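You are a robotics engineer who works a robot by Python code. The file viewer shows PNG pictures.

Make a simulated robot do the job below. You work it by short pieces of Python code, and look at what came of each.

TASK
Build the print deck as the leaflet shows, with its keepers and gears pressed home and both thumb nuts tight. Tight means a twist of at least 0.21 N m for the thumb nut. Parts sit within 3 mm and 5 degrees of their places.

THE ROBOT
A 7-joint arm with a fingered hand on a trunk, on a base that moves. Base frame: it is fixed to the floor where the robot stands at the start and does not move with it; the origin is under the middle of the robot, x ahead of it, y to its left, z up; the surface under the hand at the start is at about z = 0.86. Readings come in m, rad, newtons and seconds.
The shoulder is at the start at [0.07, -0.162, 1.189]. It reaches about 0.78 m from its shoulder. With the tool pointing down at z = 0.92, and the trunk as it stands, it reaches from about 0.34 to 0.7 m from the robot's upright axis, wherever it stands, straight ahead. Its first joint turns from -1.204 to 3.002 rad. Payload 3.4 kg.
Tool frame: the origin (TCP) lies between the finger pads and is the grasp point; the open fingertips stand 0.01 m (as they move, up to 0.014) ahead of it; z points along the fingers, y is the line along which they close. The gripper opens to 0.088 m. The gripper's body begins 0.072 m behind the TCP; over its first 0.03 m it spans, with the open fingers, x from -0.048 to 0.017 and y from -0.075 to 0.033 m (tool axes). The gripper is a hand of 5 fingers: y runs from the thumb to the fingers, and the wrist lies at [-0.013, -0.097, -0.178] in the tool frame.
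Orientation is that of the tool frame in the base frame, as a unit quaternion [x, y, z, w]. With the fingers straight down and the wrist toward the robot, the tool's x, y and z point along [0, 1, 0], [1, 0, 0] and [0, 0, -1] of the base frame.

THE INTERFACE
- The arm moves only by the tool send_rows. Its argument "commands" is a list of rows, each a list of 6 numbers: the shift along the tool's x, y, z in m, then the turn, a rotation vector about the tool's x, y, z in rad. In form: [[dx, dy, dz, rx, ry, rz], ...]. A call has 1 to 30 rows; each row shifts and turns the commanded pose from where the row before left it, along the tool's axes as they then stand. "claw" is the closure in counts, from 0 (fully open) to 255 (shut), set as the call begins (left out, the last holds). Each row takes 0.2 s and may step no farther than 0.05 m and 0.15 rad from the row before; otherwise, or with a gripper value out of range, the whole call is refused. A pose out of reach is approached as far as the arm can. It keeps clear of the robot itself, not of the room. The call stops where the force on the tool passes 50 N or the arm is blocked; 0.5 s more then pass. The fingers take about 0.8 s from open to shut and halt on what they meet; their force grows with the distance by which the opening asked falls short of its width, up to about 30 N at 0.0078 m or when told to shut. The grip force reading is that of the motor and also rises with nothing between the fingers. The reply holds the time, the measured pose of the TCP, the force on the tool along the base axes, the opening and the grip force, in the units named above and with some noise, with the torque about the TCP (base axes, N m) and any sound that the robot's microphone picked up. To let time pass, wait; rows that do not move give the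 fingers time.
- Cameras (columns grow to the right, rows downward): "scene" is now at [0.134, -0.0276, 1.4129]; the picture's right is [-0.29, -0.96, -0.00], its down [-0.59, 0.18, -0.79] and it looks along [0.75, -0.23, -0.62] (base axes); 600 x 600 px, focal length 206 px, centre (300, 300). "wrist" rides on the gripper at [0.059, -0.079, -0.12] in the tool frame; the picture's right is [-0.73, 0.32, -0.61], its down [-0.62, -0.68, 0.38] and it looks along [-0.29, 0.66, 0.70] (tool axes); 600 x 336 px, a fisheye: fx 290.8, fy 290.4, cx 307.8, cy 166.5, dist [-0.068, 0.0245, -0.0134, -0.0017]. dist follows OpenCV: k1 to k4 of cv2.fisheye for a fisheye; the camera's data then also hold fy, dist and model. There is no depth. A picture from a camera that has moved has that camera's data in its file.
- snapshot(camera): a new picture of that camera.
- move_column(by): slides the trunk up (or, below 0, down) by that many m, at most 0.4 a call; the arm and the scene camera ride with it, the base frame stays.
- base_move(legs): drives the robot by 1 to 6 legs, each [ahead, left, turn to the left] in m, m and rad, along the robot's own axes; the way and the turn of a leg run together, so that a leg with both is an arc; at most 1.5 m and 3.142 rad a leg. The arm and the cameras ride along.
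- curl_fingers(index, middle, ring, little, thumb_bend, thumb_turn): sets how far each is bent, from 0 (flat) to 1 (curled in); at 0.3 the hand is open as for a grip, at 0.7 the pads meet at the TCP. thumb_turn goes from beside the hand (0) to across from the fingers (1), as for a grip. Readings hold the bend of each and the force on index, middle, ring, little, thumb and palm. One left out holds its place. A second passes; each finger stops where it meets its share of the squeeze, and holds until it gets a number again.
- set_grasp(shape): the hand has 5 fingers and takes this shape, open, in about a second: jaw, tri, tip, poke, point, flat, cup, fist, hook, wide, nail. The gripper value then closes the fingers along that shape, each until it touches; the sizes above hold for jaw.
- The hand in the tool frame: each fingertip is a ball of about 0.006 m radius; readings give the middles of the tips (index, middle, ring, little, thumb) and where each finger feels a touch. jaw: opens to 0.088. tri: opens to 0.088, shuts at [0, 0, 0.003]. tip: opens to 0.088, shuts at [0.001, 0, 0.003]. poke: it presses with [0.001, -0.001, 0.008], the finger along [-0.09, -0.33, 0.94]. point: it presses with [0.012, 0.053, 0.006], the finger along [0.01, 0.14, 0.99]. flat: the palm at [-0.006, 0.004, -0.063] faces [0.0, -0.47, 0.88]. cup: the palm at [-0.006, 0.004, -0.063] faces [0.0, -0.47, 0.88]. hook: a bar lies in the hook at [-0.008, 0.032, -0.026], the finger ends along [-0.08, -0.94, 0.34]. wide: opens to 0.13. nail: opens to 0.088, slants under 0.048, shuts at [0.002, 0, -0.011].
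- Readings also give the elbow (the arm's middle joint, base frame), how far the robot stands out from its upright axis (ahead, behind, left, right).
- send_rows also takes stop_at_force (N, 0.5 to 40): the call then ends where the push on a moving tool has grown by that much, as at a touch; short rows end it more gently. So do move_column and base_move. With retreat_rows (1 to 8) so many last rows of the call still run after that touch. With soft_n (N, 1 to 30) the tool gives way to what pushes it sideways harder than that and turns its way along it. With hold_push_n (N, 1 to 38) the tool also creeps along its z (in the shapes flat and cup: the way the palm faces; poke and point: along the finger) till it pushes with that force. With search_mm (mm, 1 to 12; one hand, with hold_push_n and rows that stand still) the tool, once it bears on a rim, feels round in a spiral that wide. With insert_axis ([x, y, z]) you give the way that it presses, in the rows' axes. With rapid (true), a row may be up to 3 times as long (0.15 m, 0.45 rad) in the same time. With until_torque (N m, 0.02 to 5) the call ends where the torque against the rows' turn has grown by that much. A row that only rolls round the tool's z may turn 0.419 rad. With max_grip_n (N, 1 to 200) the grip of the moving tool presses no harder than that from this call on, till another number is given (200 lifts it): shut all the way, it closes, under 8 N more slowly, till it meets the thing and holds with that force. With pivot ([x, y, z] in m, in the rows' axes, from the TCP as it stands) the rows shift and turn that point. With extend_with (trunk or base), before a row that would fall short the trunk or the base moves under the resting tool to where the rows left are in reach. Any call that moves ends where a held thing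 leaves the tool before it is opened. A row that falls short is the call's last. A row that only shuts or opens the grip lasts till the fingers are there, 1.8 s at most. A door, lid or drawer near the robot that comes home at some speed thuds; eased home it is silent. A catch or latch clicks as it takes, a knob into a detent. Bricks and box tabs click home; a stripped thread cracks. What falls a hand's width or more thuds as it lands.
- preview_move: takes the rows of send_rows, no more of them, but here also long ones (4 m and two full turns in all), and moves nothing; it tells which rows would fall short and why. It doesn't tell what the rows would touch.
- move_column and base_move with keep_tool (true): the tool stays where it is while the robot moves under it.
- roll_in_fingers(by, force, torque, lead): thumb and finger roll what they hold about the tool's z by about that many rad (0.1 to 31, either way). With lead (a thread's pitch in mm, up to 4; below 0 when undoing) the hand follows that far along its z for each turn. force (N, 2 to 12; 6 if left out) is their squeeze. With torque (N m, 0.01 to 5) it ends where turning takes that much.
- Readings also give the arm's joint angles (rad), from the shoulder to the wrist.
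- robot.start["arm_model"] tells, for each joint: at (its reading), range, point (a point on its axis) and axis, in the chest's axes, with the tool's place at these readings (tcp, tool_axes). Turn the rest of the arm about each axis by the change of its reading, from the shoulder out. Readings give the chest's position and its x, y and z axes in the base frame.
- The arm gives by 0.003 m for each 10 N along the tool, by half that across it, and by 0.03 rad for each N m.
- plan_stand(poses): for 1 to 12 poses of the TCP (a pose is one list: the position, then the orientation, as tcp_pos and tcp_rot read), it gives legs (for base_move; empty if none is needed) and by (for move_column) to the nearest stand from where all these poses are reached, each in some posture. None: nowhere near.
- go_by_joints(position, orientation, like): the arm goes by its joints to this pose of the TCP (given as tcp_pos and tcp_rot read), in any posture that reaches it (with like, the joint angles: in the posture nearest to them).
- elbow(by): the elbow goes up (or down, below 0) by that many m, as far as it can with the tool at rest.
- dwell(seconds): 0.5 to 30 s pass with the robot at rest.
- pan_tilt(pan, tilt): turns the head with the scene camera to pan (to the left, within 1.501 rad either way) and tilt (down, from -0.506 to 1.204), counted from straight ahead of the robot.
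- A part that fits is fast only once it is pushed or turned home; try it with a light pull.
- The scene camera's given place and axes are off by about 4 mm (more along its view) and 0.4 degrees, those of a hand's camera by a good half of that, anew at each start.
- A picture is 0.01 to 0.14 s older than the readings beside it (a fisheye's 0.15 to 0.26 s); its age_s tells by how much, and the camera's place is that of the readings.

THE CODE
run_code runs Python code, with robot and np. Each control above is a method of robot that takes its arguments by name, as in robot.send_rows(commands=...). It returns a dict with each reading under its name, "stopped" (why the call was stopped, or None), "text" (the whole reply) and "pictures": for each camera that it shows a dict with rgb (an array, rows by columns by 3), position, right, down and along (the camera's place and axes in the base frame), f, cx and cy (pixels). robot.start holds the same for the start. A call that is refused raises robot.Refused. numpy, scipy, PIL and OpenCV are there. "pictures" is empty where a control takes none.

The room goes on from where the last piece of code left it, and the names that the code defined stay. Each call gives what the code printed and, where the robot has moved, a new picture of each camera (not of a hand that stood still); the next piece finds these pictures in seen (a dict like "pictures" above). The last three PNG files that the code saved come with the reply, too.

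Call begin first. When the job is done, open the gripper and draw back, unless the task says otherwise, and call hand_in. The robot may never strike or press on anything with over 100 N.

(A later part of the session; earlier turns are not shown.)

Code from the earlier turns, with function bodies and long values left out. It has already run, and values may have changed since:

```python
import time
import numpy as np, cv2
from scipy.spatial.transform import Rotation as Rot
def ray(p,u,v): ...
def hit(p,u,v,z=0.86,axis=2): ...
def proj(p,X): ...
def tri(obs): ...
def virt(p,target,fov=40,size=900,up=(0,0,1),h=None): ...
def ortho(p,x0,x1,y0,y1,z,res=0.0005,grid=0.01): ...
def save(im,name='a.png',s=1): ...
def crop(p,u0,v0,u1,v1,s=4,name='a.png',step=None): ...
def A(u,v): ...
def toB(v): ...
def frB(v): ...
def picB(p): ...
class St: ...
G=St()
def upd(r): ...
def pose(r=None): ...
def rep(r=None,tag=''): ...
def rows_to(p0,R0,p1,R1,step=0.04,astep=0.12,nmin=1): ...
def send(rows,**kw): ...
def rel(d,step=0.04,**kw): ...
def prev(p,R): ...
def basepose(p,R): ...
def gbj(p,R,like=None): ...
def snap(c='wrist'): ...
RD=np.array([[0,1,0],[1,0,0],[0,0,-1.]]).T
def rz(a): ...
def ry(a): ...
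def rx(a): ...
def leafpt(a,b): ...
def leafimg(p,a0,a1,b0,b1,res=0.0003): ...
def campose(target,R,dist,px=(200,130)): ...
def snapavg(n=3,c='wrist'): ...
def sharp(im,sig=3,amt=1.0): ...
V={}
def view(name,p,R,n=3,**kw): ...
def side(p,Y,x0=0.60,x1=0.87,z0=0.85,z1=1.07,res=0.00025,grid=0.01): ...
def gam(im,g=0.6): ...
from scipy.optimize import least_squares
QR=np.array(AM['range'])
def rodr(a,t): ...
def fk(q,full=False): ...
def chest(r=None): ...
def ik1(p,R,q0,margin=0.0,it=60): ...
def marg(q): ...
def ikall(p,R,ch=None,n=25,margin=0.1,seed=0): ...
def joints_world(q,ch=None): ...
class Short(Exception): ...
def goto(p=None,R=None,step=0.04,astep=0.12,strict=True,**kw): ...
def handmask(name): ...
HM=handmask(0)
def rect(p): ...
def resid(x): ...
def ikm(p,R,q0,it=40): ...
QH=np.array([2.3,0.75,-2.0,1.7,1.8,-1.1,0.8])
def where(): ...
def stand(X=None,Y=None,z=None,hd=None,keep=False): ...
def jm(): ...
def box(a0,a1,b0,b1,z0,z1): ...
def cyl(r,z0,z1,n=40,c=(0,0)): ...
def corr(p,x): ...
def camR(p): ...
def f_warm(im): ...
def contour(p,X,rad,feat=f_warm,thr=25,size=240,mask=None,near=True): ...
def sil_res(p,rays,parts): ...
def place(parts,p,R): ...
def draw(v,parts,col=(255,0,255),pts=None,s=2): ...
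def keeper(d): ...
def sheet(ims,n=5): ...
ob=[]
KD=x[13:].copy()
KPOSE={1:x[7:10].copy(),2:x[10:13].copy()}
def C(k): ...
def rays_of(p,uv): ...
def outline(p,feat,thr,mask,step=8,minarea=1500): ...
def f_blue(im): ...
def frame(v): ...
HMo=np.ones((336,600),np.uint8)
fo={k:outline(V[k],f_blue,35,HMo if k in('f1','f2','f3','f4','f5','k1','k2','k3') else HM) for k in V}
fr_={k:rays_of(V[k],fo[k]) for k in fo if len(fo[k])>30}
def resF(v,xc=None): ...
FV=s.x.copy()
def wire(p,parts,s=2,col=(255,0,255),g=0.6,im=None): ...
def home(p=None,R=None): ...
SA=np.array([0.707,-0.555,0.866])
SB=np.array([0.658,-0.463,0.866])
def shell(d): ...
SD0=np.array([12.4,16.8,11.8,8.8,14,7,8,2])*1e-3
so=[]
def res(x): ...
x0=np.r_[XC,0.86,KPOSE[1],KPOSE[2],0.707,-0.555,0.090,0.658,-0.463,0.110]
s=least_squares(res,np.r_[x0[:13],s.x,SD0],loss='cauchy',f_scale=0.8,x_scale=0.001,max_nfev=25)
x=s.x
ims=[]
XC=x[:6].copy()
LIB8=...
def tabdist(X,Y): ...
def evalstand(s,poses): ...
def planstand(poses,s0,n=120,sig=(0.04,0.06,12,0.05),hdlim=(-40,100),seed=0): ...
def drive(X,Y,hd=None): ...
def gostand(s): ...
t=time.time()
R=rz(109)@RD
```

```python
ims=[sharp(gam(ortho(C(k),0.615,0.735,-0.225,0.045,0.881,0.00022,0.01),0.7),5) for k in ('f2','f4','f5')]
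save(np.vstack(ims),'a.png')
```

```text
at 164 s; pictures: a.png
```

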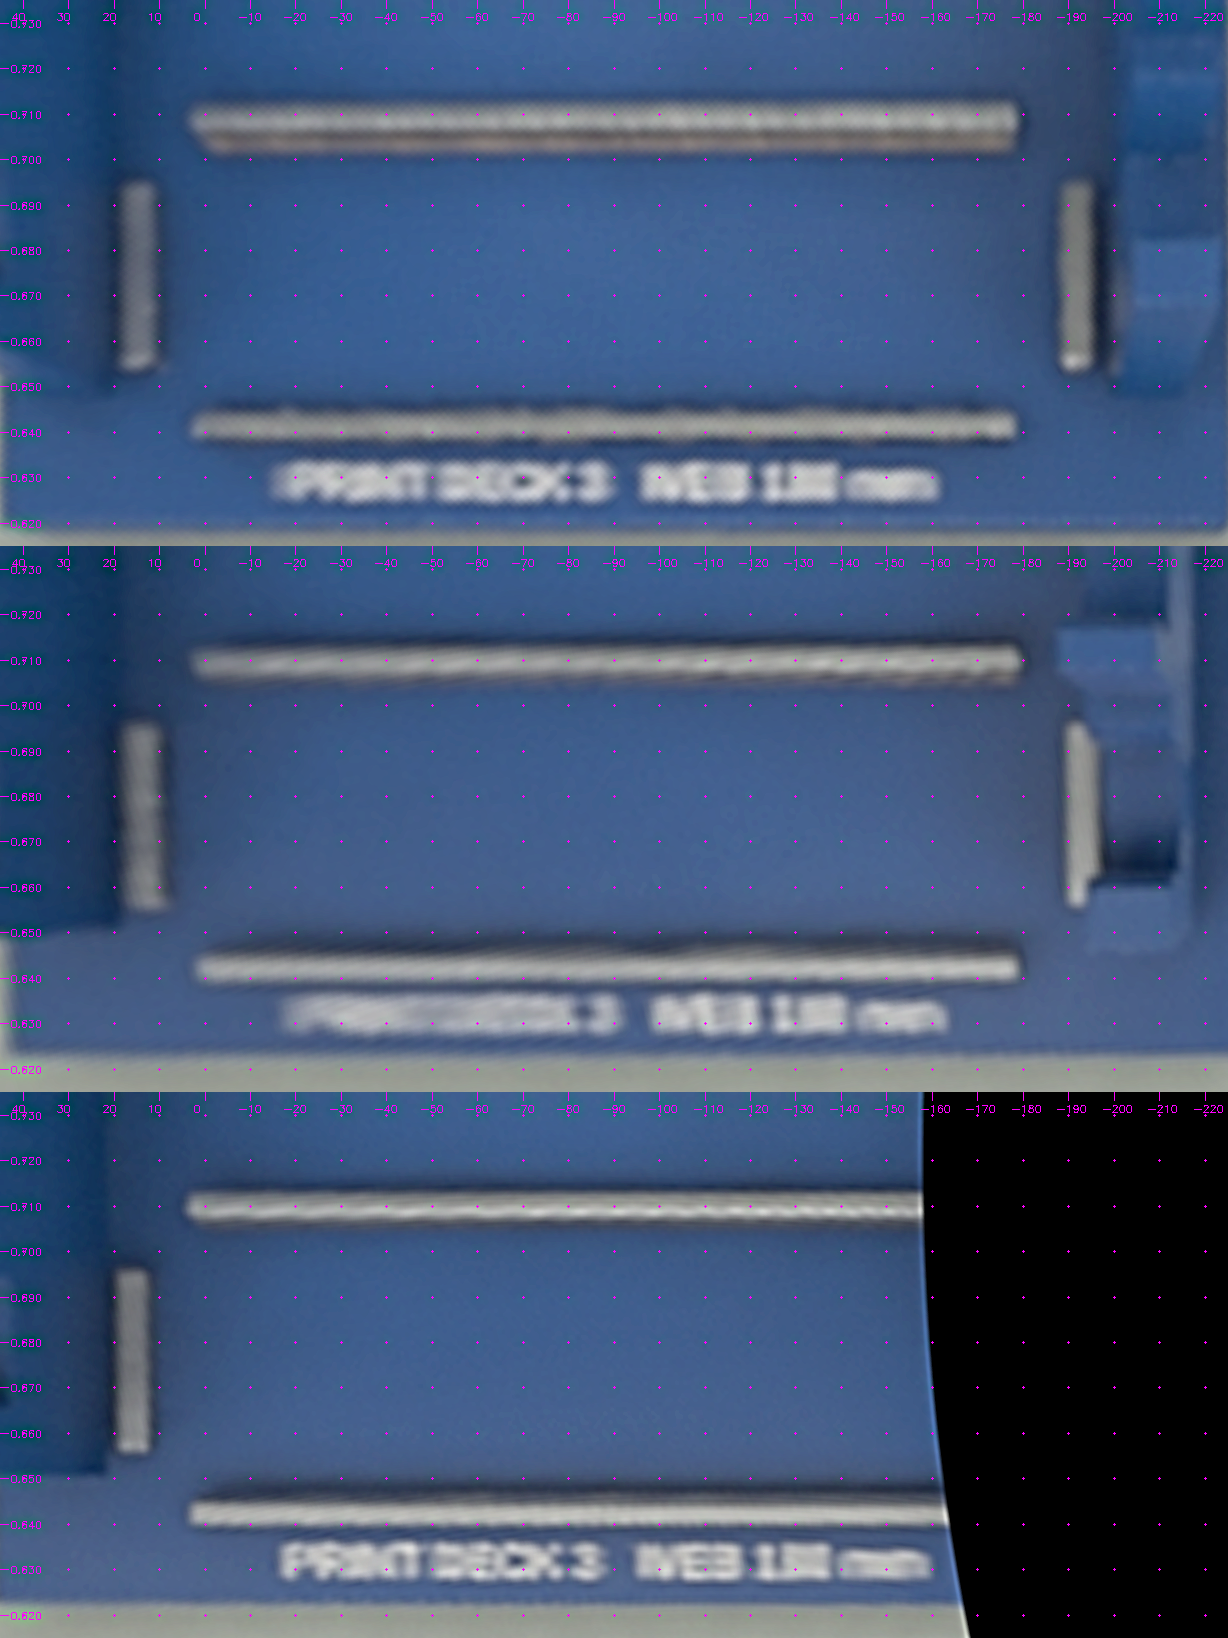

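```python
def claw(w): return int(np.clip(round(255*(1-w/0.088)),0,255))
def still(n=3,**kw): return upd(robot.send_rows(commands=[[0.]*6]*n,**kw))
def fine(p,R=None,n=2,tol=0.0004,**kw):
    for i in range(n):
        r=goto(p,R,**kw)
        if r['stopped'] or G.err<tol: break
    return r
R=rz(108.6)@RD; PC=np.array([0.8248,-0.6862,0.883])
fine(PC+[0,0,0.06],R); rep()
r=goto(PC,R,stop_at_force=4); rep(); print(pose()[0]-PC)
w=C(snapavg(1))
pan=lambda: [box(-0.099,0.099,-0.028,0.028,0,0.033)]
save(wire(w,place(pan(),np.array([0.8248,-0.6862,0.86]),rz(18.6)),2),'a.png')
```

```text
t=167 p [ 0.8254 -0.6865  0.9446] F [ 0.2 -0.8  0.4] T [ 0.   -0.03  0.  ] w 0.0879 ff [0.1, 0.1, 0.0, 0.0, 0.1, 0.0] stop: None 
 t=170 p [ 0.8248 -0.6862  0.8804] F [-0.2  0.6  0.6] T [-0.02 -0.01  0.02] w 0.0879 ff [0.1, 0.0, 0.0, 0.1, 0.1, 0.0] stop: None 
[-0.     -0.     -0.0026]
at 171 s; pictures: scene, wrist, a.png
```

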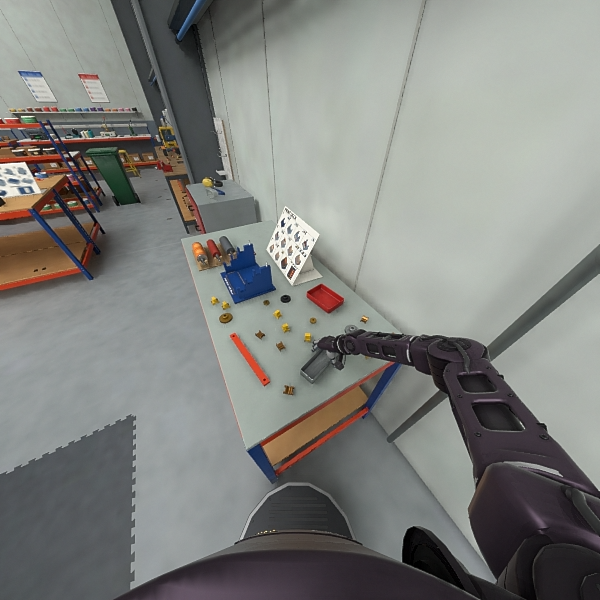

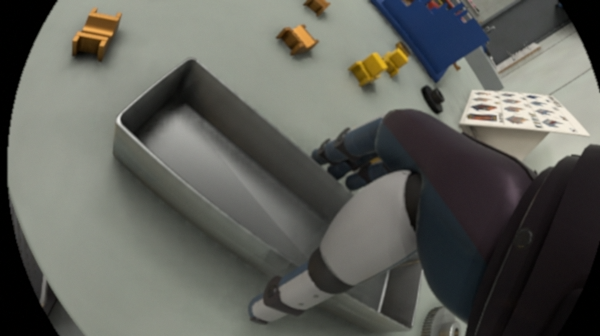

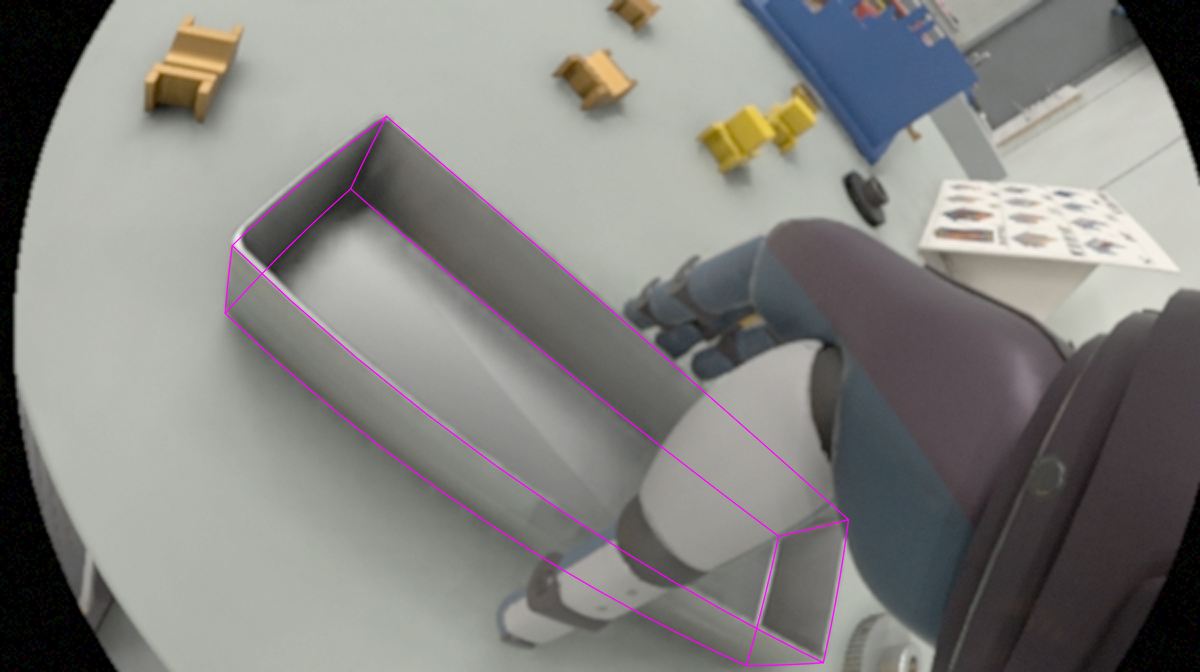

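```python
rel([0,0,0.002])
r=still(6,claw=255,max_grip_n=12); rep(); print(r['fingertips'],r['finger_force']); print(r['text'].split('\n')[-6:])
r=still(3); rep()
rel([0,0,0.03],step=0.01); r=upd(robot.dwell(seconds=1)); rep(); print(r['mean force'])
rel([0,0,0.05]); 
p0,R0=pose()
for d in ([0,0,0],[0,0,0],[0,0,0.001],[0,0,0.001],[0,0,-0.001],[0,0,-0.001],[0.001,0,0],[0.001,0,0],[-0.001,0,0],[-0.001,0,0],[0,0.001,0],[0,0.001,0],[0,-0.001,0],[0,-0.001,0]):
    upd(robot.send_rows(commands=[list(map(float,R0.T@np.array(d)))+[0,0,0]])); print(d,(pose()[0]-p0)*1000,G.last['clock'],G.last['chest position'][2])
```

```text
t=174 p [ 0.8241 -0.6856  0.8825] F [0.6 0.9 0.2] T [-0.03 -0.    0.07] w 0.0534 ff [5.8, 2.8, 1.5, 1.8, 11.9, 0.0] stop: None 
[[0.0047, 0.0321, 0.0034], [-0.0083, 0.0329, 0.0036], [-0.0226, 0.0319, 0.0008], [-0.0361, 0.0313, -0.0105], [0.0009, -0.0327, 0.0028]] 11.8
['trunk travel left (down, up): [-0.836, 0.104]', 'robot x, y, heading: [0.0685, -1.2107, 0.708]', 'stands out: [0.609, 0.261, 0.261, 0.364]', 'chest position: [0.0743, -1.211, 1.3483]', 'chest axes: [[0.7588, 0.6513, -0.0011], [-0.6513, 0.7588, 0.0015], [0.0018, -0.0004, 1.0]]', 'head pan, tilt: [0.0, 0.75]']
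 t=174 p [ 0.8242 -0.6857  0.8823] F [-0.4 -0.8  0.2] T [0.01 0.01 0.05] w 0.0521 ff [5.8, 2.9, 1.7, 1.7, 12.1, 0.0] stop: None 
 t=177 p [ 0.8239 -0.6871  0.9154] F [ 0.8 -0.7 -2.3] T [-0.03 -0.01  0.  ] w 0.0517 ff [5.9, 2.6, 1.8, 1.1, 11.6, 0.0] stop: None 
[0.01, 0.05, -2.26]
[0, 0, 0] [-0.0725  0.5047 -0.5   ] 177.7 1.3507
[0, 0, 0] [-0.1943  0.2495 -0.5   ] 178.0 1.3507
[0, 0, 0.001] [0.7254 1.8477 1.1   ] 178.6 1.3507
[0, 0, 0.001] [0.7529 2.0696 1.6   ] 179.1 1.3507
[0, 0, -0.001] [0.9197 1.5982 1.    ] 179.8 1.3507
[0, 0, -0.001] [ 2.5775  2.6089 -0.2   ] 180.3 1.3507
[0.001, 0, 0] [ 3.1271  1.9548 -1.3   ] 180.8 1.3507
[0.001, 0, 0] [ 2.3005  2.1927 -1.    ] 181.3 1.3507
[-0.001, 0, 0] [ 2.3005  2.1927 -1.1   ] 181.6 1.3507
[-0.001, 0, 0] [ 2.65    2.1042 -0.5   ] 182.0 1.3507
[0, 0.001, 0] [2.3947 2.226  0.2   ] 182.6 1.3507
[0, 0.001, 0] [ 3.4869  3.0367 -0.1   ] 182.9 1.3507
[0, -0.001, 0] [ 2.1292  1.1775 -1.5   ] 183.5 1.3507
[0, -0.001, 0] [ 2.0016  1.2384 -1.5   ] 183.8 1.3507
at 184 s; pictures: scene, wrist
```

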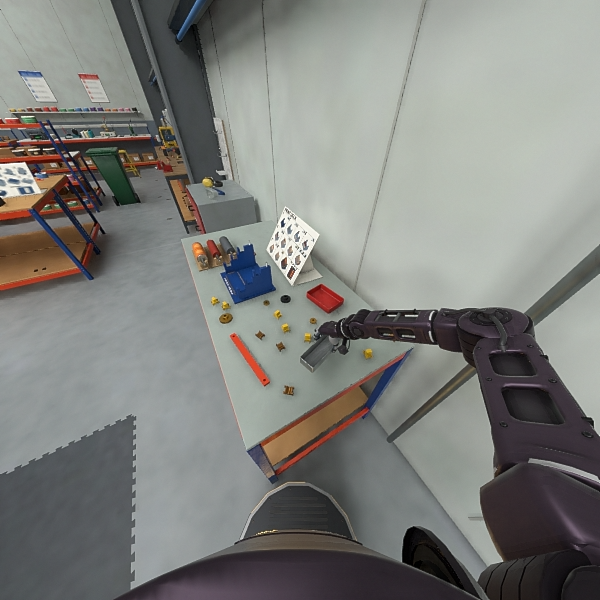

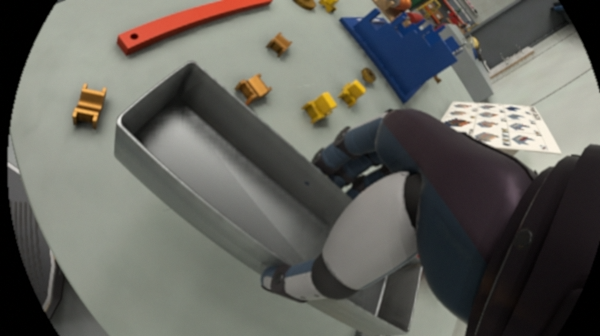

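```python
goto([0.80,-0.75,1.13],rz(75)@RD); jm()
PT=np.array([0.6757,-0.0883,0.8765+0.0225])
sp=planstand([(PT,RD),(PT+[0,0,0.2],RD)],[0.14,0.12,0,1.31],n=60)
print(pose())
drive(0.1,-1.12,0); jm(); rep()
goto([0.62,-1.33,1.13],RD); jm()
gostand(sp); rep(); jm()
goto(PT+[0,0,0.22],RD)
fine(PT+[0,0,0.04],RD); rep(); jm()
V['pan1']=w=snapavg(2); w=C(w)
p,R=pose()
ribs=[box(0.642-0.0025,0.642+0.0025,-0.178,0.002,0.876,0.882),box(0.7095-0.0025,0.7095+0.0025,-0.178,0.002,0.876,0.882),box(0.655,0.696,0.0125,0.0185,0.876,0.882),box(0.655,0.696,-0.195,-0.189,0.876,0.882)]
save(wire(w,place(pan(),p+R@[0,0,0.0225],R@RD.T@rz(90))+ribs,2.5),'a.png')
```

```text
q [ 1.597  0.857 -1.777  2.157  0.867 -1.133  1.23 ] margin 0.28 stand [ 0.468 -1.119 60.046  1.356]
stand [  0.079   0.214 -12.545   1.321] margin 0.56 elbowX 0.33
(array([ 0.7973, -0.7506,  1.1324]), array([[-0.9666,  0.2563,  0.0041],
       [ 0.2563,  0.9666, -0.0018],
       [-0.0044, -0.0007, -1.    ]]))
q [ 1.599  0.857 -1.777  2.154  0.874 -1.131  1.223] margin 0.28 stand [ 0.109 -1.12  -0.115  1.356]
 t=190 p [ 0.5903 -1.226   1.1308] F [ 0.5 -0.5 -2.6] T [ 0.03 -0.01  0.01] w 0.0519 ff [5.8, 2.3, 1.7, 1.2, 11.2, 0.0] stop: None 
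q [ 1.58   1.052 -1.749  2.033  0.904 -1.1    1.171] margin 0.31 stand [ 0.109 -1.12   0.     1.356]
 t=202 p [ 0.5343 -0.0963  1.1311] F [-0.1  0.9 -1.8] T [ 0.02 -0.   -0.03] w 0.0517 ff [5.9, 2.2, 1.3, 2.0, 11.6, 0.0] stop: None 
q [ 1.669  1.058 -1.73   2.046  1.004 -1.155  1.126] margin 0.26 stand [  0.081   0.211 -12.605   1.321]
 t=206 p [ 0.6759 -0.0866  0.94  ] F [-0.7  0.1 -1.7] T [-0.   -0.02  0.02] w 0.05 ff [5.8, 2.2, 1.6, 1.5, 11.2, 0.0] stop: None 
q [ 1.232  0.534 -1.707  1.033  1.101 -0.569  0.576] margin 0.57 stand [  0.081   0.211 -12.605   1.322]
at 207 s; pictures: scene, wrist, a.png
```

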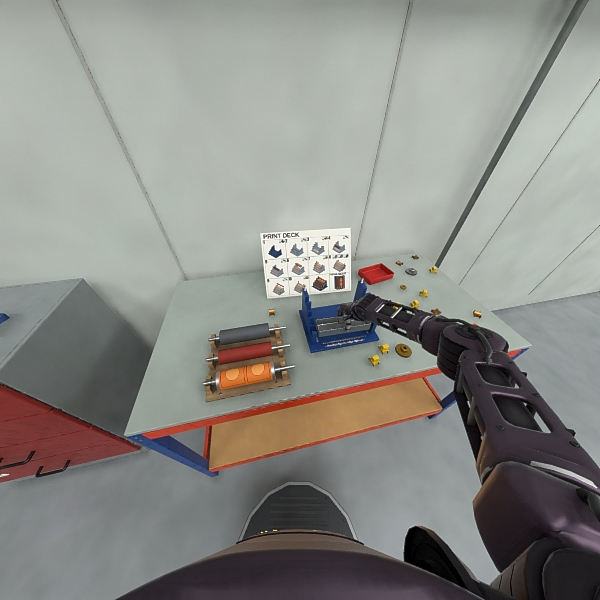

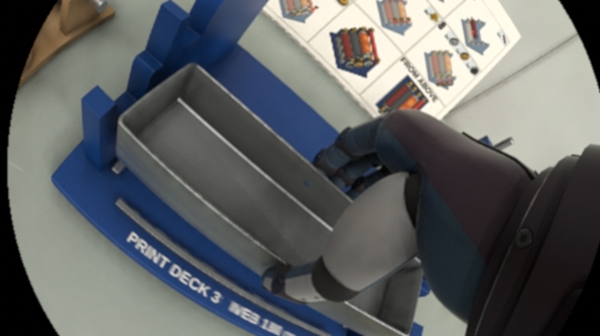

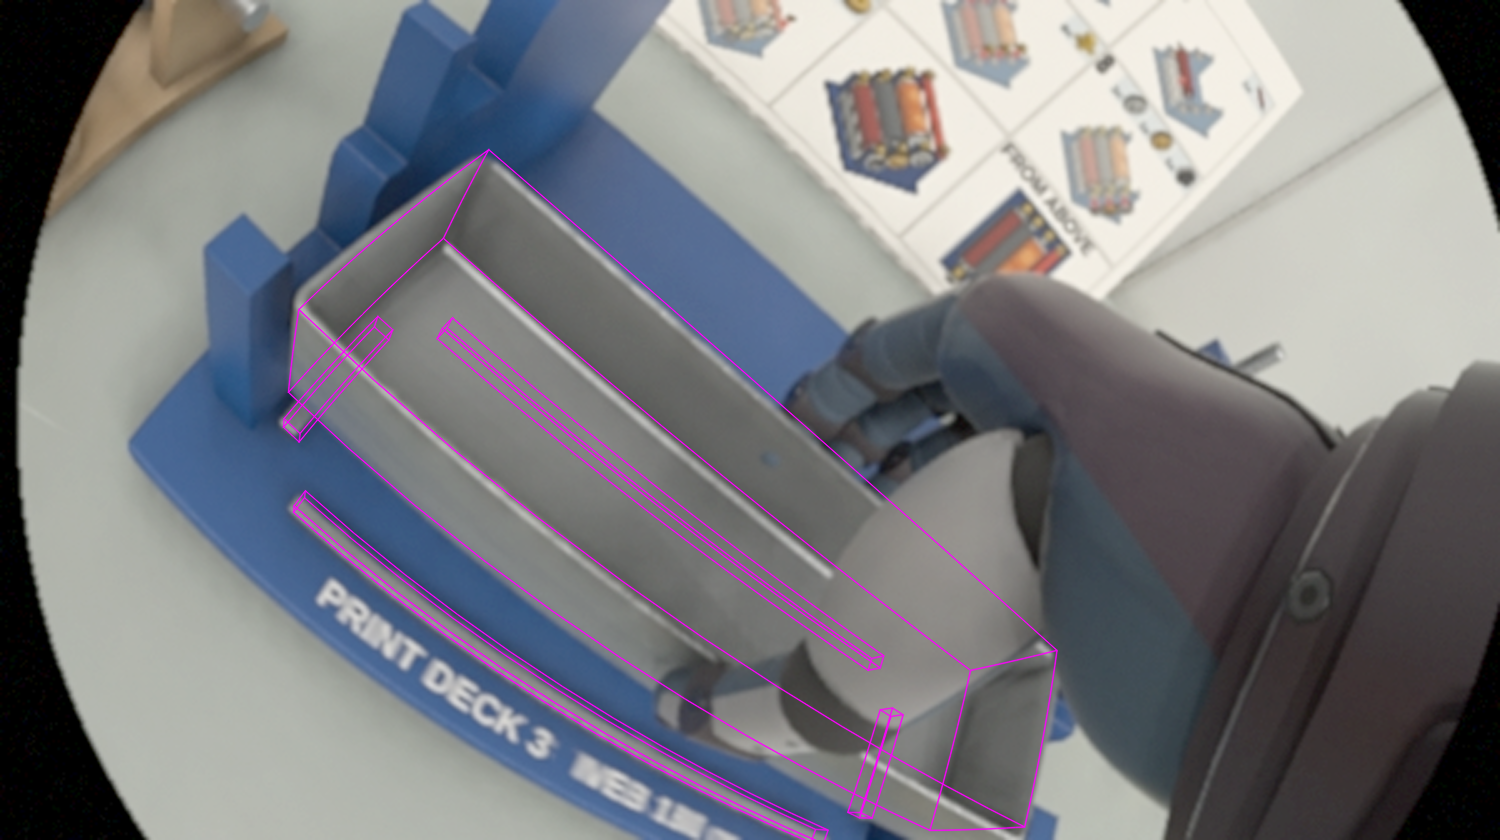

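```python
PT=np.array([0.6762,-0.0888,0.899])
fine(PT+[0,0,0.012],RD,n=3); rep(); print(Rot.from_matrix(pose()[1]@RD.T).as_rotvec())
r=rel([0,0,-0.017],step=0.002,stop_at_force=3); rep()
r=upd(robot.dwell(seconds=0.7)); rep(); print(toB(r['mean force']))
```

```text
t=208 p [ 0.6764 -0.0869  0.9101] F [ 0.8 -0.  -2.4] T [-0.01 -0.03  0.  ] w 0.0502 ff [6.1, 2.2, 1.7, 1.5, 11.2, 0.0] stop: None 
[-0.0062 -0.0054 -0.0038]
 t=210 p [ 0.6762 -0.0867  0.9072] F [0.1 0.7 0.5] T [ 0.04 -0.04  0.01] w 0.0502 ff [6.1, 2.0, 1.6, 1.4, 11.5, 0.1] stop: stopped in row 5: the force on the tool changed by as much as was asked; the commanded pose now lies on the row's line, as far along as the tool got 
 t=211 p [ 0.6761 -0.0867  0.9073] F [-0.7 -0.2  1.2] T [ 0.01 -0.07  0.  ] w 0.0504 ff [5.6, 2.3, 1.6, 1.4, 11.4, 0.0] stop: None 
[-0.2624 -0.008  -0.56  ]
at 211 s; pictures: scene, wrist
```

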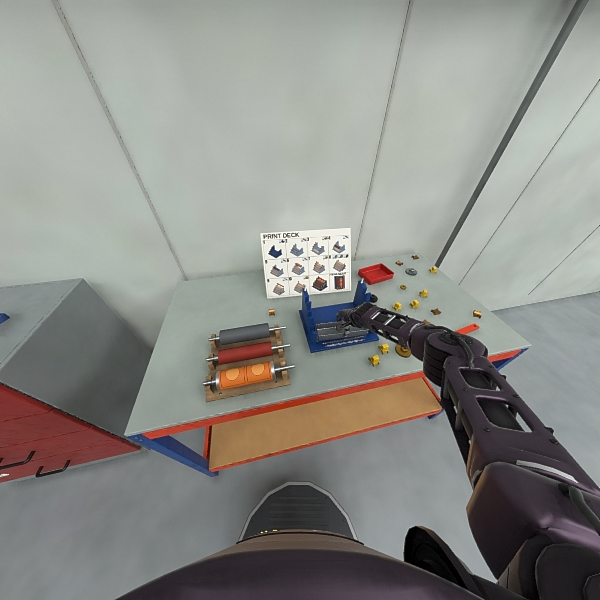

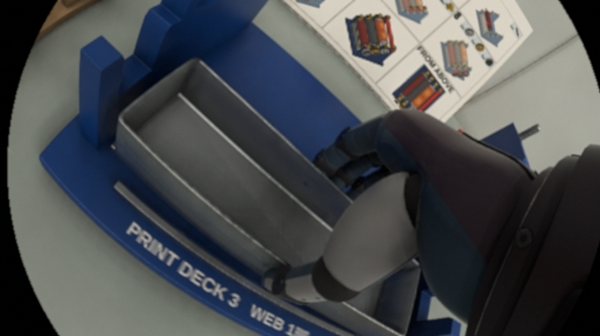

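```python
rel([0,0,0.012]); 
p0,R0=pose(); cum=np.zeros(3)
def stepw(d,n=1,pad=0,**kw):
    R0=pose()[1]; return upd(robot.send_rows(commands=[list(map(float,R0.T@np.array(d)/n))+[0,0,0]]*n+[[0.]*6]*pad,**kw))
for d in ([0,-0.002,0],[0,0,0],[0,-0.002,0],[0,0,0],[0,0.001,0],[0,0.001,0],[0,0.001,0],[0,0.001,0],[0,-0.0005,0],[0,-0.0005,0],[0,-0.0005,0],[0,-0.0005,0],[0,-0.0005,0],[0,-0.0005,0]):
    stepw(d); cum+=d; a=(pose()[0]-p0)*1000; upd(robot.dwell(seconds=0.6)); print(cum*1000,a,(pose()[0]-p0)*1000,G.last['joint angles'])
```

```text
[ 0. -2.  0.] [ 2.0086 -0.8806 -1.5   ] [ 0.4611 -1.0037 -2.    ] [1.182, 0.496, -1.689, 0.946, 1.105, -0.524, 0.531]
[ 0. -2.  0.] [ 0.4611 -1.0037 -2.    ] [ 0.4611 -1.0037 -2.    ] [1.182, 0.496, -1.689, 0.946, 1.105, -0.524, 0.531]
[ 0. -4.  0.] [ 2.0548 -3.41   -0.3   ] [ 2.1157 -3.2823 -0.9   ] [1.182, 0.496, -1.688, 0.939, 1.114, -0.52, 0.52]
[ 0. -4.  0.] [ 2.1157 -3.2823 -0.9   ] [ 2.1157 -3.2823 -0.9   ] [1.182, 0.496, -1.688, 0.939, 1.114, -0.52, 0.52]
[ 0. -3.  0.] [ 1.6764 -1.7406 -0.9   ] [ 1.7707 -1.7072 -0.8   ] [1.182, 0.494, -1.688, 0.939, 1.112, -0.522, 0.522]
[ 0. -2.  0.] [ 1.7707 -1.7072 -0.8   ] [ 1.7098 -1.8348 -0.9   ] [1.182, 0.494, -1.688, 0.939, 1.112, -0.522, 0.522]
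[ 0. -1.  0.] [ 1.6142 -0.0654  0.4   ] [ 1.7085 -0.0321  0.5   ] [1.182, 0.494, -1.688, 0.944, 1.103, -0.525, 0.531]
[0. 0. 0.] [ 1.7085 -0.0321  0.5   ] [ 1.7085 -0.0321  0.5   ] [1.182, 0.494, -1.688, 0.944, 1.105, -0.525, 0.531]
[ 0.  -0.5  0. ] [ 1.7085 -0.0321  0.5   ] [ 1.7085 -0.0321  0.5   ] [1.182, 0.494, -1.688, 0.944, 1.103, -0.525, 0.531]
[ 0. -1.  0.] [ 0.7106 -0.8094 -1.8   ] [ 0.6772 -0.7151 -1.8   ] [1.18, 0.497, -1.688, 0.948, 1.101, -0.524, 0.532]
[ 0.  -1.5  0. ] [ 0.7382 -0.5875 -1.7   ] [ 0.8991 -0.7427 -1.4   ] [1.182, 0.497, -1.688, 0.948, 1.103, -0.524, 0.531]
[ 0. -2.  0.] [ 0.8991 -0.7427 -1.4   ] [ 0.8991 -0.7427 -1.5   ] [1.182, 0.497, -1.688, 0.948, 1.103, -0.524, 0.531]
[ 0.  -2.5  0. ] [ 0.7843 -3.1169 -1.2   ] [ 0.912  -3.1778 -1.1   ] [1.182, 0.499, -1.688, 0.946, 1.107, -0.524, 0.525]
[ 0. -3.  0.] [ 0.8786 -3.0835 -1.1   ] [ 0.8786 -3.0835 -1.1   ] [1.182, 0.499, -1.688, 0.946, 1.107, -0.524, 0.525]
at 226 s; pictures: scene, wrist
```

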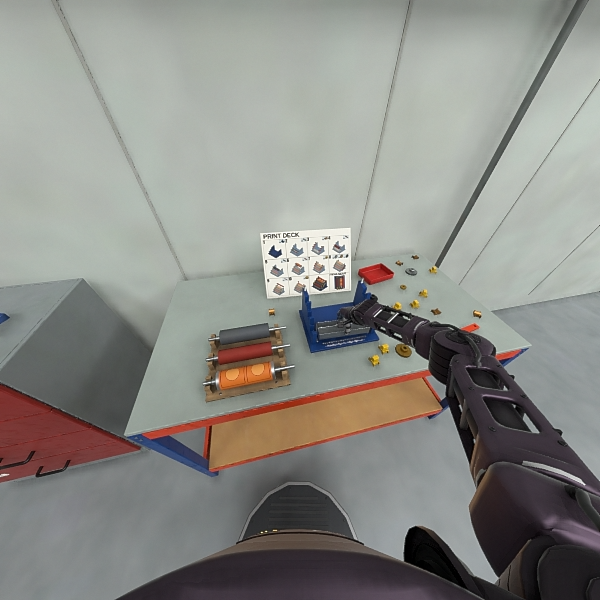

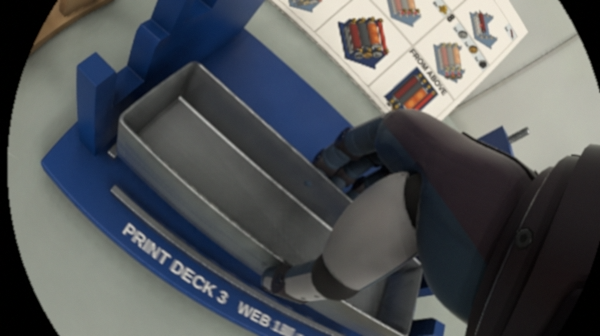

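```python
LIB9=r'''
def step6(d,rv=(0,0,0),n=1,pad=0,**kw):
    R0=pose()[1]; row=list(map(float,R0.T@np.array(d)/n))+list(map(float,R0.T@np.array(rv,float)/n))
    return upd(robot.send_rows(commands=[row]*n+[[0.]*6]*pad,**kw))
def perr(p,R):
    p0,R0=pose(); return np.array(p)-p0, Rot.from_matrix(R@R0.T).as_rotvec()
def servo(p,R,tol=(0.0005,0.0005,0.001),atol=0.012,n=14,g=0.55):
    e,a=perr(p,R)
    if np.linalg.norm(e)>0.004 or np.linalg.norm(a)>0.03: goto(p,R); 
    for i in range(n):
        e,a=perr(p,R)
        if (np.abs(e)<tol).all() and np.linalg.norm(a)<atol:
            upd(robot.dwell(seconds=0.5)); e,a=perr(p,R)
            if (np.abs(e)<np.array(tol)*1.3).all(): return True
        r=step6(g*e,0.4*a,pad=1)
        if r['stopped']: rep(); raise Short(r['stopped'])
    print('servo left',perr(p,R)[0]*1000); return False
def mf(t=0.6):
    r=upd(robot.dwell(seconds=t)); return toB(r['mean force'])
def creep(p,R,axis,dist,ds=0.002,fmax=3.0,F0=None,g=0.4,verbose=True,**kw):
    """go from p along axis by dist in corrected steps; ends when the force against it has grown by fmax"""
    axis=np.array(axis,float); F0=mf() if F0 is None else F0; p=np.array(p,float); log=[]
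    for i in range(int(dist/ds*1.6)+4):
        e,a=perr(p,R); s=-e@axis; lat=e-(e@axis)*axis
        if s>=dist-0.0003: break
        r=step6(g*lat+axis*min(ds,dist-s+0.0003),0.25*a,pad=3,**kw)
        F=toB(r.get('mean force',r['contact_force']))-F0; e,a=perr(p,R)
        log.append(np.r_[-e*1000,F])
        if r['stopped'] or -F@axis>fmax or np.linalg.norm(F)>2*fmax+3: break
    if verbose:
        for l in log[-verbose if verbose is not True else 0:]: print('   d',np.round(l[:3],1),'F',np.round(l[3:],1))
    G.log=log
    return -perr(p,R)[0]@axis, (log[-1][3:] if log else np.zeros(3))
'''
open('lib9.py','w').write(LIB9); exec(LIB9)
PT=np.array([0.6760,-0.0890,0.899])
servo(PT+[0,0,0.012],RD,atol=0.007); rep()
print(creep(PT+[0,0,0.012],RD,[0,0,-1],0.016,fmax=3.0)); rep()
```

```text
t=231 p [ 0.6755 -0.0889  0.9103] F [ 0.1 -0.3 -2.1] T [0.01 0.03 0.03] w 0.0515 ff [5.7, 2.4, 1.7, 1.0, 11.0, 0.0] stop: None 
   d [-1.3 -0.6 -2.8] F [ 0.  -0.2  0.8]
   d [-0.4  0.8 -3.9] F [ 0.1 -0.1  1.3]
   d [-2.2  0.2 -6.6] F [-1.6 -0.4  0.3]
   d [ 0.7 -0.6 -7.5] F [-2.6 -0.5  1.2]
   d [-0.3  1.5 -8.1] F [-3.4 -1.   3.8]
(np.float64(0.008099999999999774), array([-3.3824, -0.9631,  3.8   ]))
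 t=236 p [ 0.6757 -0.0875  0.9029] F [-3.2 -0.6  1.5] T [-0.01  0.03  0.19] w 0.0519 ff [4.9, 1.5, 1.3, 1.3, 12.6, 0.0] stop: None 
at 236 s; pictures: scene, wrist
```

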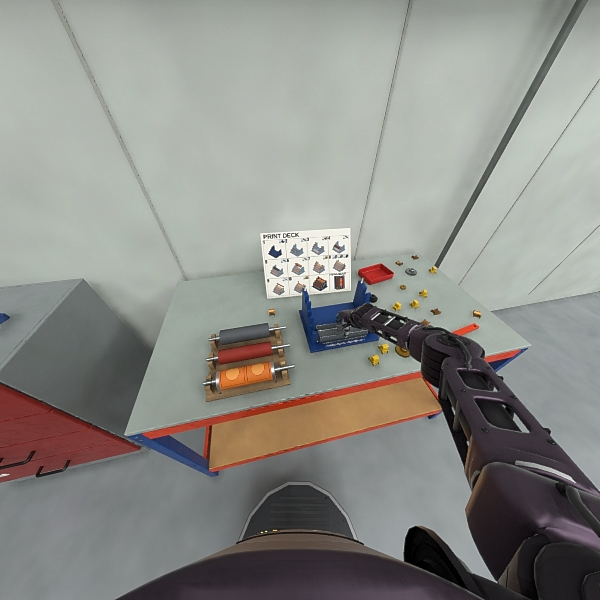

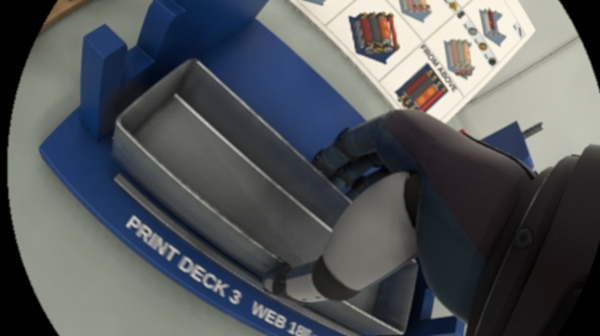

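```python
for i in range(8):
    F=mf(0.5); T=toB(G.last['torque']); p,R=pose()
    print(p,np.round(F,1),np.round(T,2),Rot.from_matrix(R@RD.T).as_rotvec())
    if F[2]>3.5 and abs(F[0])<1.5 and abs(F[1])<1.5: break
    step6([np.clip(F[0]*0.0003,-.001,.001),np.clip(F[1]*0.0003,-.001,.001),-0.0012 if F[2]<3 else 0],np.clip(T*0.05,-0.008,0.008)*[1,0,1],pad=1)
```

```text
[ 0.6758 -0.0875  0.9029] [-3.3 -0.8  1.2] [0.01 0.07 0.22] [-0.0067 -0.0026  0.0046]
[ 0.6753 -0.0878  0.9028] [-0.8 -0.2  3. ] [-0.04  0.02  0.22] [-0.0051 -0.0037  0.009 ]
[ 0.6754 -0.0898  0.9023] [-0.9 -0.7  2.6] [ 0.02 -0.    0.17] [-0.0051 -0.0037  0.0162]
[ 0.6755 -0.09    0.9019] [-1.  -0.8  6. ] [-0.03 -0.06  0.12] [0.     0.     0.0234]
at 240 s; pictures: scene, wrist
```

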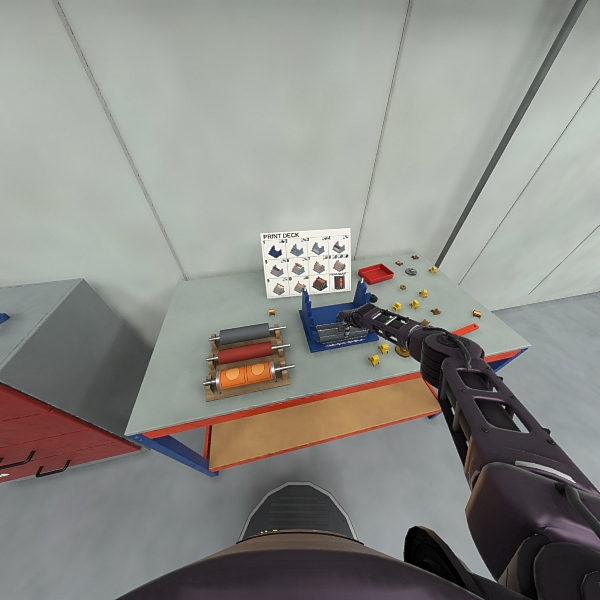

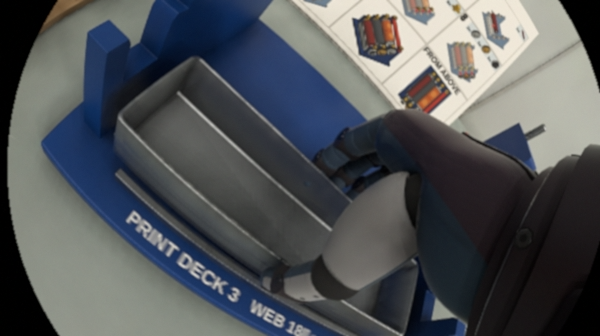

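```python
step6([0,0,0.0008]); still(5,claw=claw(0.078)); rep()
rel([0,0,0.05],step=0.02); 
view('pan2',[0.70,-0.10,1.03],RD)
view('pan3',[0.72,-0.10,1.08],rz(45)@RD); jm()
ribs=[box(0.642-0.0025,0.642+0.0025,-0.178,0.002,0.878,0.884),box(0.7095-0.0025,0.7095+0.0025,-0.178,0.002,0.878,0.884),box(0.655,0.696,0.0125,0.0185,0.878,0.884),box(0.655,0.696,-0.195,-0.189,0.878,0.884)]
PP=place(pan(),np.array([0.6757,-0.0883,0.878]),rz(90))
save(np.vstack([wire(C(k),PP,2.5)[:,:1000] for k in ('pan2','pan3')]),'a.png')
```

```text
t=243 p [ 0.6751 -0.0892  0.9032] F [ 0.2 -0.6 -0.5] T [ 0.01 -0.01  0.02] w 0.0796 ff [0.0, 0.0, 0.0, 0.0, 0.0, 0.1] stop: None 
!! short [-0.004  -0.001  -0.0087] 0.156 ['out of reach, approached as far as the arm can: row 6 (row 6: the arm is stretched; short by 0.003 m and 0.035 rad)'] [1.422, 0.23, -1.206, 0.173, 1.78, -1.122, -1.07]
Traceback (most recent call last):
  File "code40", line 5, in <module>
    view('pan3',[0.72,-0.10,1.08],rz(45)@RD); jm()
    ~~~~^^^^^^^^^^^^^^^^^^^^^^^^^^^^^^^^^^^^
  File "code11", line 7, in view
    r=goto(p,R,**kw); V[name]=snapavg(n); V[name]['tp'],V[name]['tR']=pose(); return r
Short
at 247 s; pictures: scene, wrist
```

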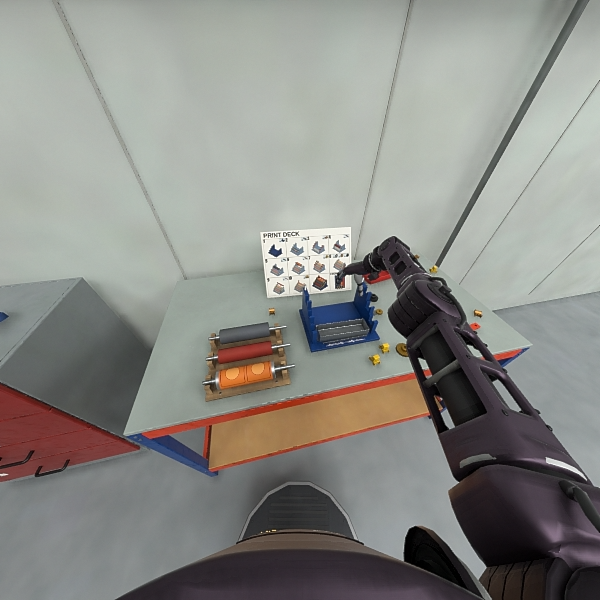

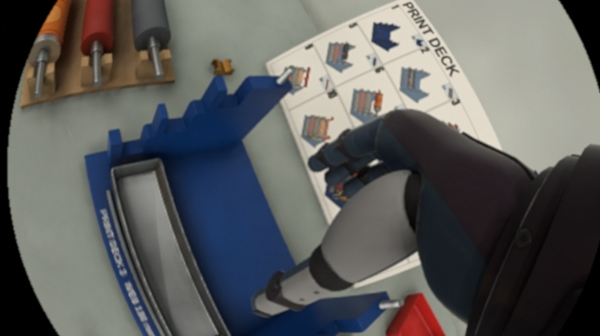

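```python
V['pan3']=snapavg(2)
goto([0.62,-0.12,1.12],RD); view('pan4',[0.66,-0.15,1.09],RD)
PP=place(pan(),np.array([0.6757,-0.0883,0.878]),rz(90))
save(np.vstack([wire(C(k),PP,2.2)[100:,:900] for k in ('pan2','pan4')]),'a.png')
save(sharp(gam(ortho(C('pan4'),0.615,0.735,-0.225,0.045,0.911,0.00022,0.01),0.7),5),'b.png')
upd(robot.set_grasp(shape='tri')); print(G.last['fingertips'],G.last['bend'])
for w_ in (0.05,0.036,0.024):
    r=still(4,claw=claw(w_)); print(r['gripper_width'],r['fingertips'],r['bend'])
```

```text
[[0.0072, 0.0481, 0.0026], [-0.0068, 0.0504, 0.0046], [-0.0216, -0.0062, -0.0417], [-0.0308, -0.0073, -0.0472], [-0.0002, -0.05, 0.0007]] [0.31, 0.3, 0.92, 0.92, 0.33, 0.98]
0.0525 [[0.0071, 0.0311, 0.0041], [-0.0072, 0.0312, 0.0034], [-0.0216, -0.0056, -0.0463], [-0.0306, -0.0066, -0.0515], [0.0002, -0.0316, 0.0029]] [0.47, 0.47, 0.95, 0.96, 0.46, 1.0]
0.0362 [[0.007, 0.024, 0.003], [-0.0073, 0.0234, 0.0032], [-0.0216, -0.0056, -0.0463], [-0.0306, -0.0066, -0.0515], [0.0, -0.0235, 0.0016]] [0.54, 0.54, 0.95, 0.96, 0.54, 1.0]
0.0228 [[0.0068, 0.0176, 0.004], [-0.0084, 0.018, 0.0041], [-0.0216, -0.0056, -0.0463], [-0.0306, -0.0066, -0.0515], [0.0, -0.0188, 0.0021]] [0.59, 0.59, 0.95, 0.96, 0.59, 1.0]
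at 257 s; pictures: scene, wrist, a.png, b.png
```

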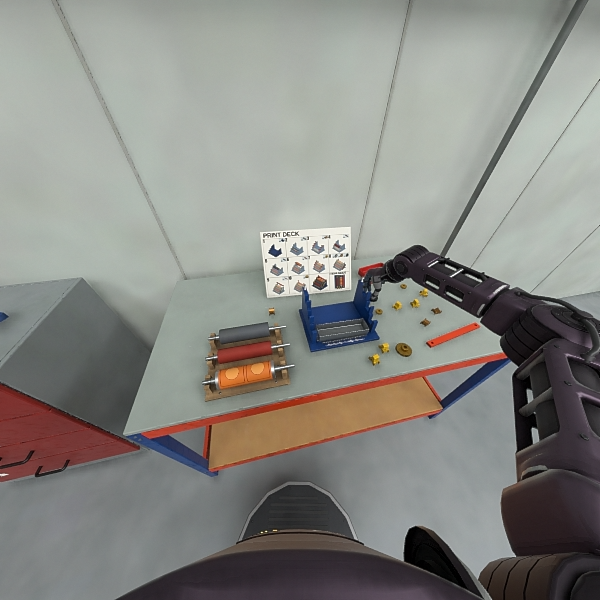

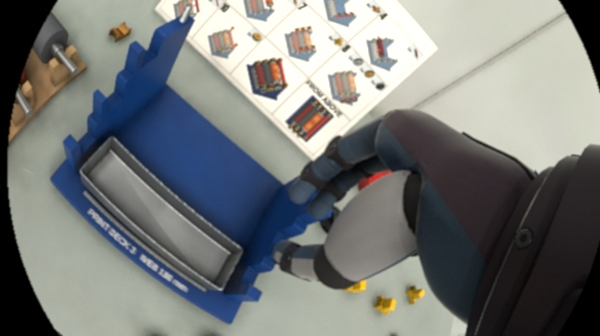

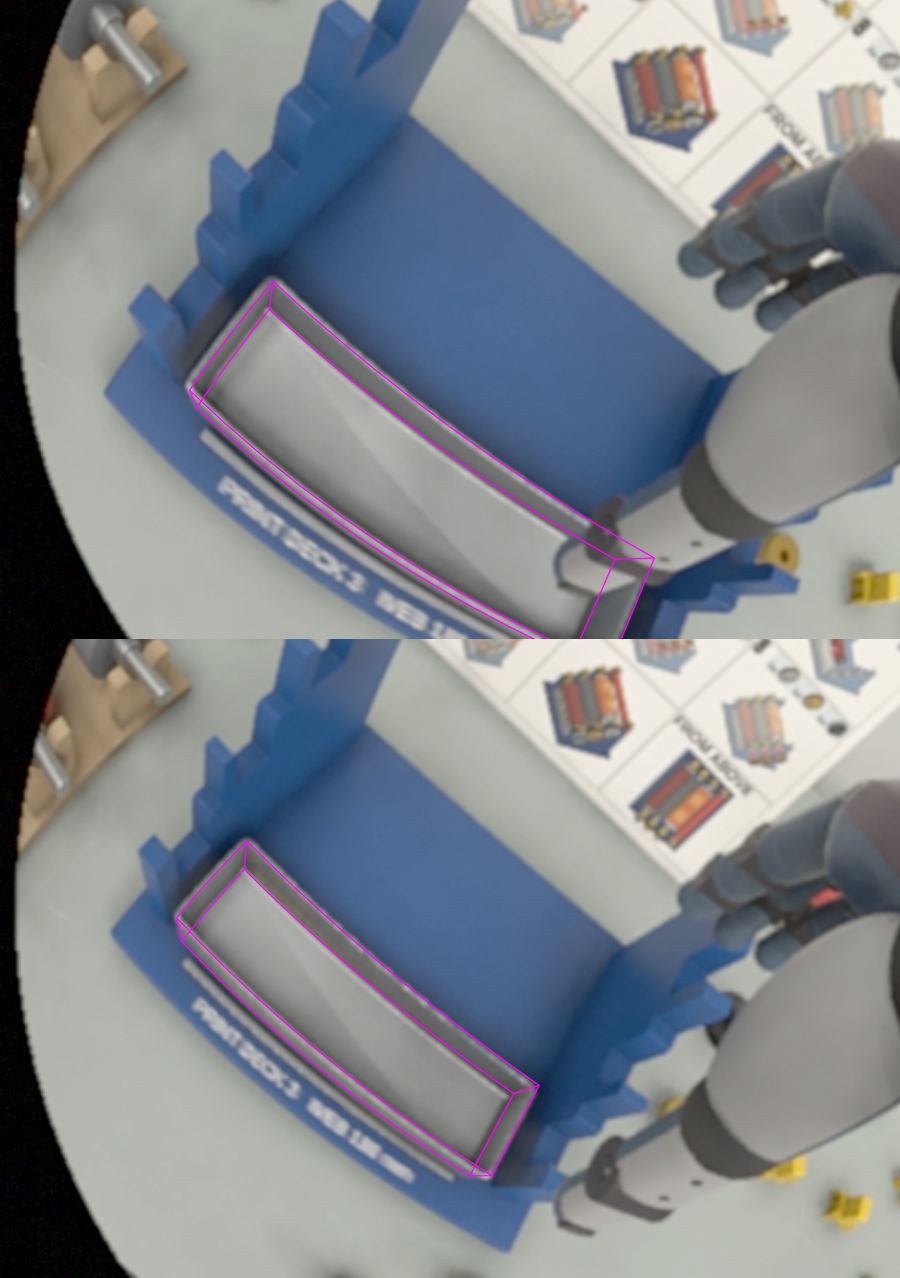

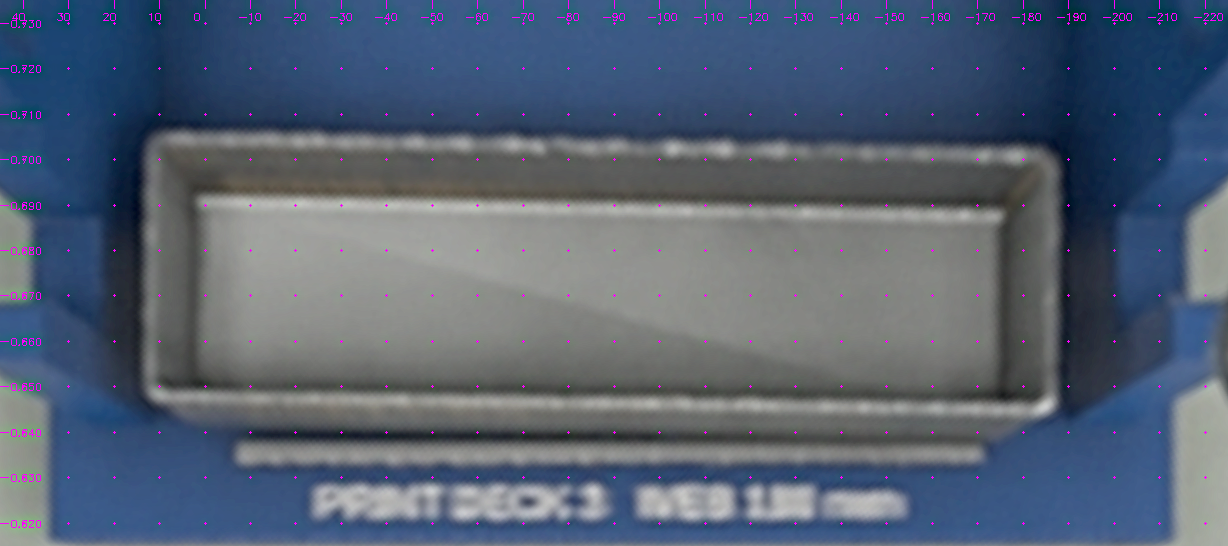

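```python
FN='X Y yaw S t x1 x2 x3 w z1 z2 z3 dep xf xs1 xs2 xr bx0 bx1 by bz bb w2'.split()
def frame(v):
    X,Y,yaw,S,t,x1,x2,x3,w,z1,z2,z3,dep,xf,xs1,xs2,xr,bx0,bx1,by,bz,bb,w2=v
    P=[box(bx0,bx1,-by,by,bb,bz)]
    for s in (1,-1):
        a,b=s*S-t/2,s*S+t/2
        for (xa,xb,xc,z) in ((xf,xs1,x1,z1),(xs1,xs2,x2,z2),(xs2,xr,x3,z3)):
            xe=xb if xb==xr else xb+0.004
            P+=[box(xa,xc-w2/2,a,b,0.87,z),box(xc+w2/2,xe,a,b,0.87,z),box(xa,xc-w/2,a,b,0.87,z-0.005),box(xc+w/2,xe,a,b,0.87,z-0.005),box(xa,xb,a,b,0.87,z-dep)]
    return place([p-[0.72,0,0] for p in P],np.array([X,Y,0]),rz(yaw*1000))
for k in ('pan1','pan2','pan3','pan4'):
    fo[k]=outline(V[k],f_blue,35,HMo if k!='pan1' else HM); fr_[k]=rays_of(V[k],fo[k])
F0=np.r_[FV,0.866,0.027]; F0[8]=0.025; F0[17]=0.622; F0[20]=0.878
FV=F0.copy(); ks=[k for k in fr_ if k not in ('k5',)]
def shift(p,d): q=dict(p); q['position']=p['position']+d; return q
off=np.zeros((len(ks),3))
for it,th in enumerate((4,2.0)):
    sel={}
    for i,k in enumerate(ks):
        e=sil_res(shift(C(k),off[i]),fr_[k],frame(FV)); sel[k]=fr_[k][np.abs(e)<th]
    def rs(y):
        v=y[:23].copy(); v[0]=0.72; P=frame(v); o=y[23:].reshape(-1,3)
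        return np.r_[np.concatenate([sil_res(shift(C(k),o[i]),sel[k],P) for i,k in enumerate(ks)]),(y[:23]-F0)/0.003,y[23:]/0.0006*2]
    s=least_squares(rs,np.r_[FV,off.ravel()],loss='soft_l1',f_scale=0.5,x_scale=0.001,max_nfev=6)
    FV=s.x[:23].copy(); off=s.x[23:].reshape(-1,3)
    print(dict(zip(FN,np.round(FV*1000,1).tolist())),np.median(np.abs(s.fun)))
for k,o in zip(ks,off): print(k,len(sel[k]),np.round(o*1000,1))
```

```text
{'X': 720.0, 'Y': -87.9, 'yaw': 0.2, 'S': 119.9, 't': 14.2, 'x1': 675.5, 'x2': 717.6, 'x3': 763.1, 'w': 25.6, 'z1': 941.0, 'z2': 974.1, 'z3': 1010.0, 'dep': 30.0, 'xf': 650.6, 'xs1': 697.3, 'xs2': 741.2, 'xr': 827.1, 'bx0': 621.5, 'bx1': 837.4, 'by': 138.9, 'bz': 874.5, 'bb': 865.1, 'w2': 27.5} 0.4087962038405297
{'X': 720.0, 'Y': -87.8, 'yaw': 0.2, 'S': 119.5, 't': 14.8, 'x1': 675.2, 'x2': 717.2, 'x3': 762.8, 'w': 26.4, 'z1': 941.3, 'z2': 974.5, 'z3': 1010.2, 'dep': 30.1, 'xf': 650.2, 'xs1': 697.0, 'xs2': 740.7, 'xr': 825.8, 'bx0': 621.3, 'bx1': 839.1, 'by': 138.5, 'bz': 874.9, 'bb': 864.9, 'w2': 28.5} 0.22961798783682058
f1 297 [-0.4 -0.5  0. ]
f2 361 [-0.1  0.4  1.4]
f3 274 [ 0.1  0.1 -0.7]
f4 445 [-0.6  1.8  0.6]
f5 325 [-0.6  0.  -0.2]
k1 321 [0.1 0.1 0.2]
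k2 185 [-0.1 -0.6 -0.5]
k3 193 [-0.1 -0.1 -0.4]
k4 301 [-0.2  0.7  0.6]
k6 316 [ 0.2 -0.3  0.6]
pan1 213 [ 1.7 -0.7 -0.4]
pan2 261 [ 1.2 -0.4 -0.2]
pan3 325 [0.3 0.1 0.2]
pan4 390 [1.1 1.  0. ]
at 257 s; pictures: none, as the robot has not moved
```

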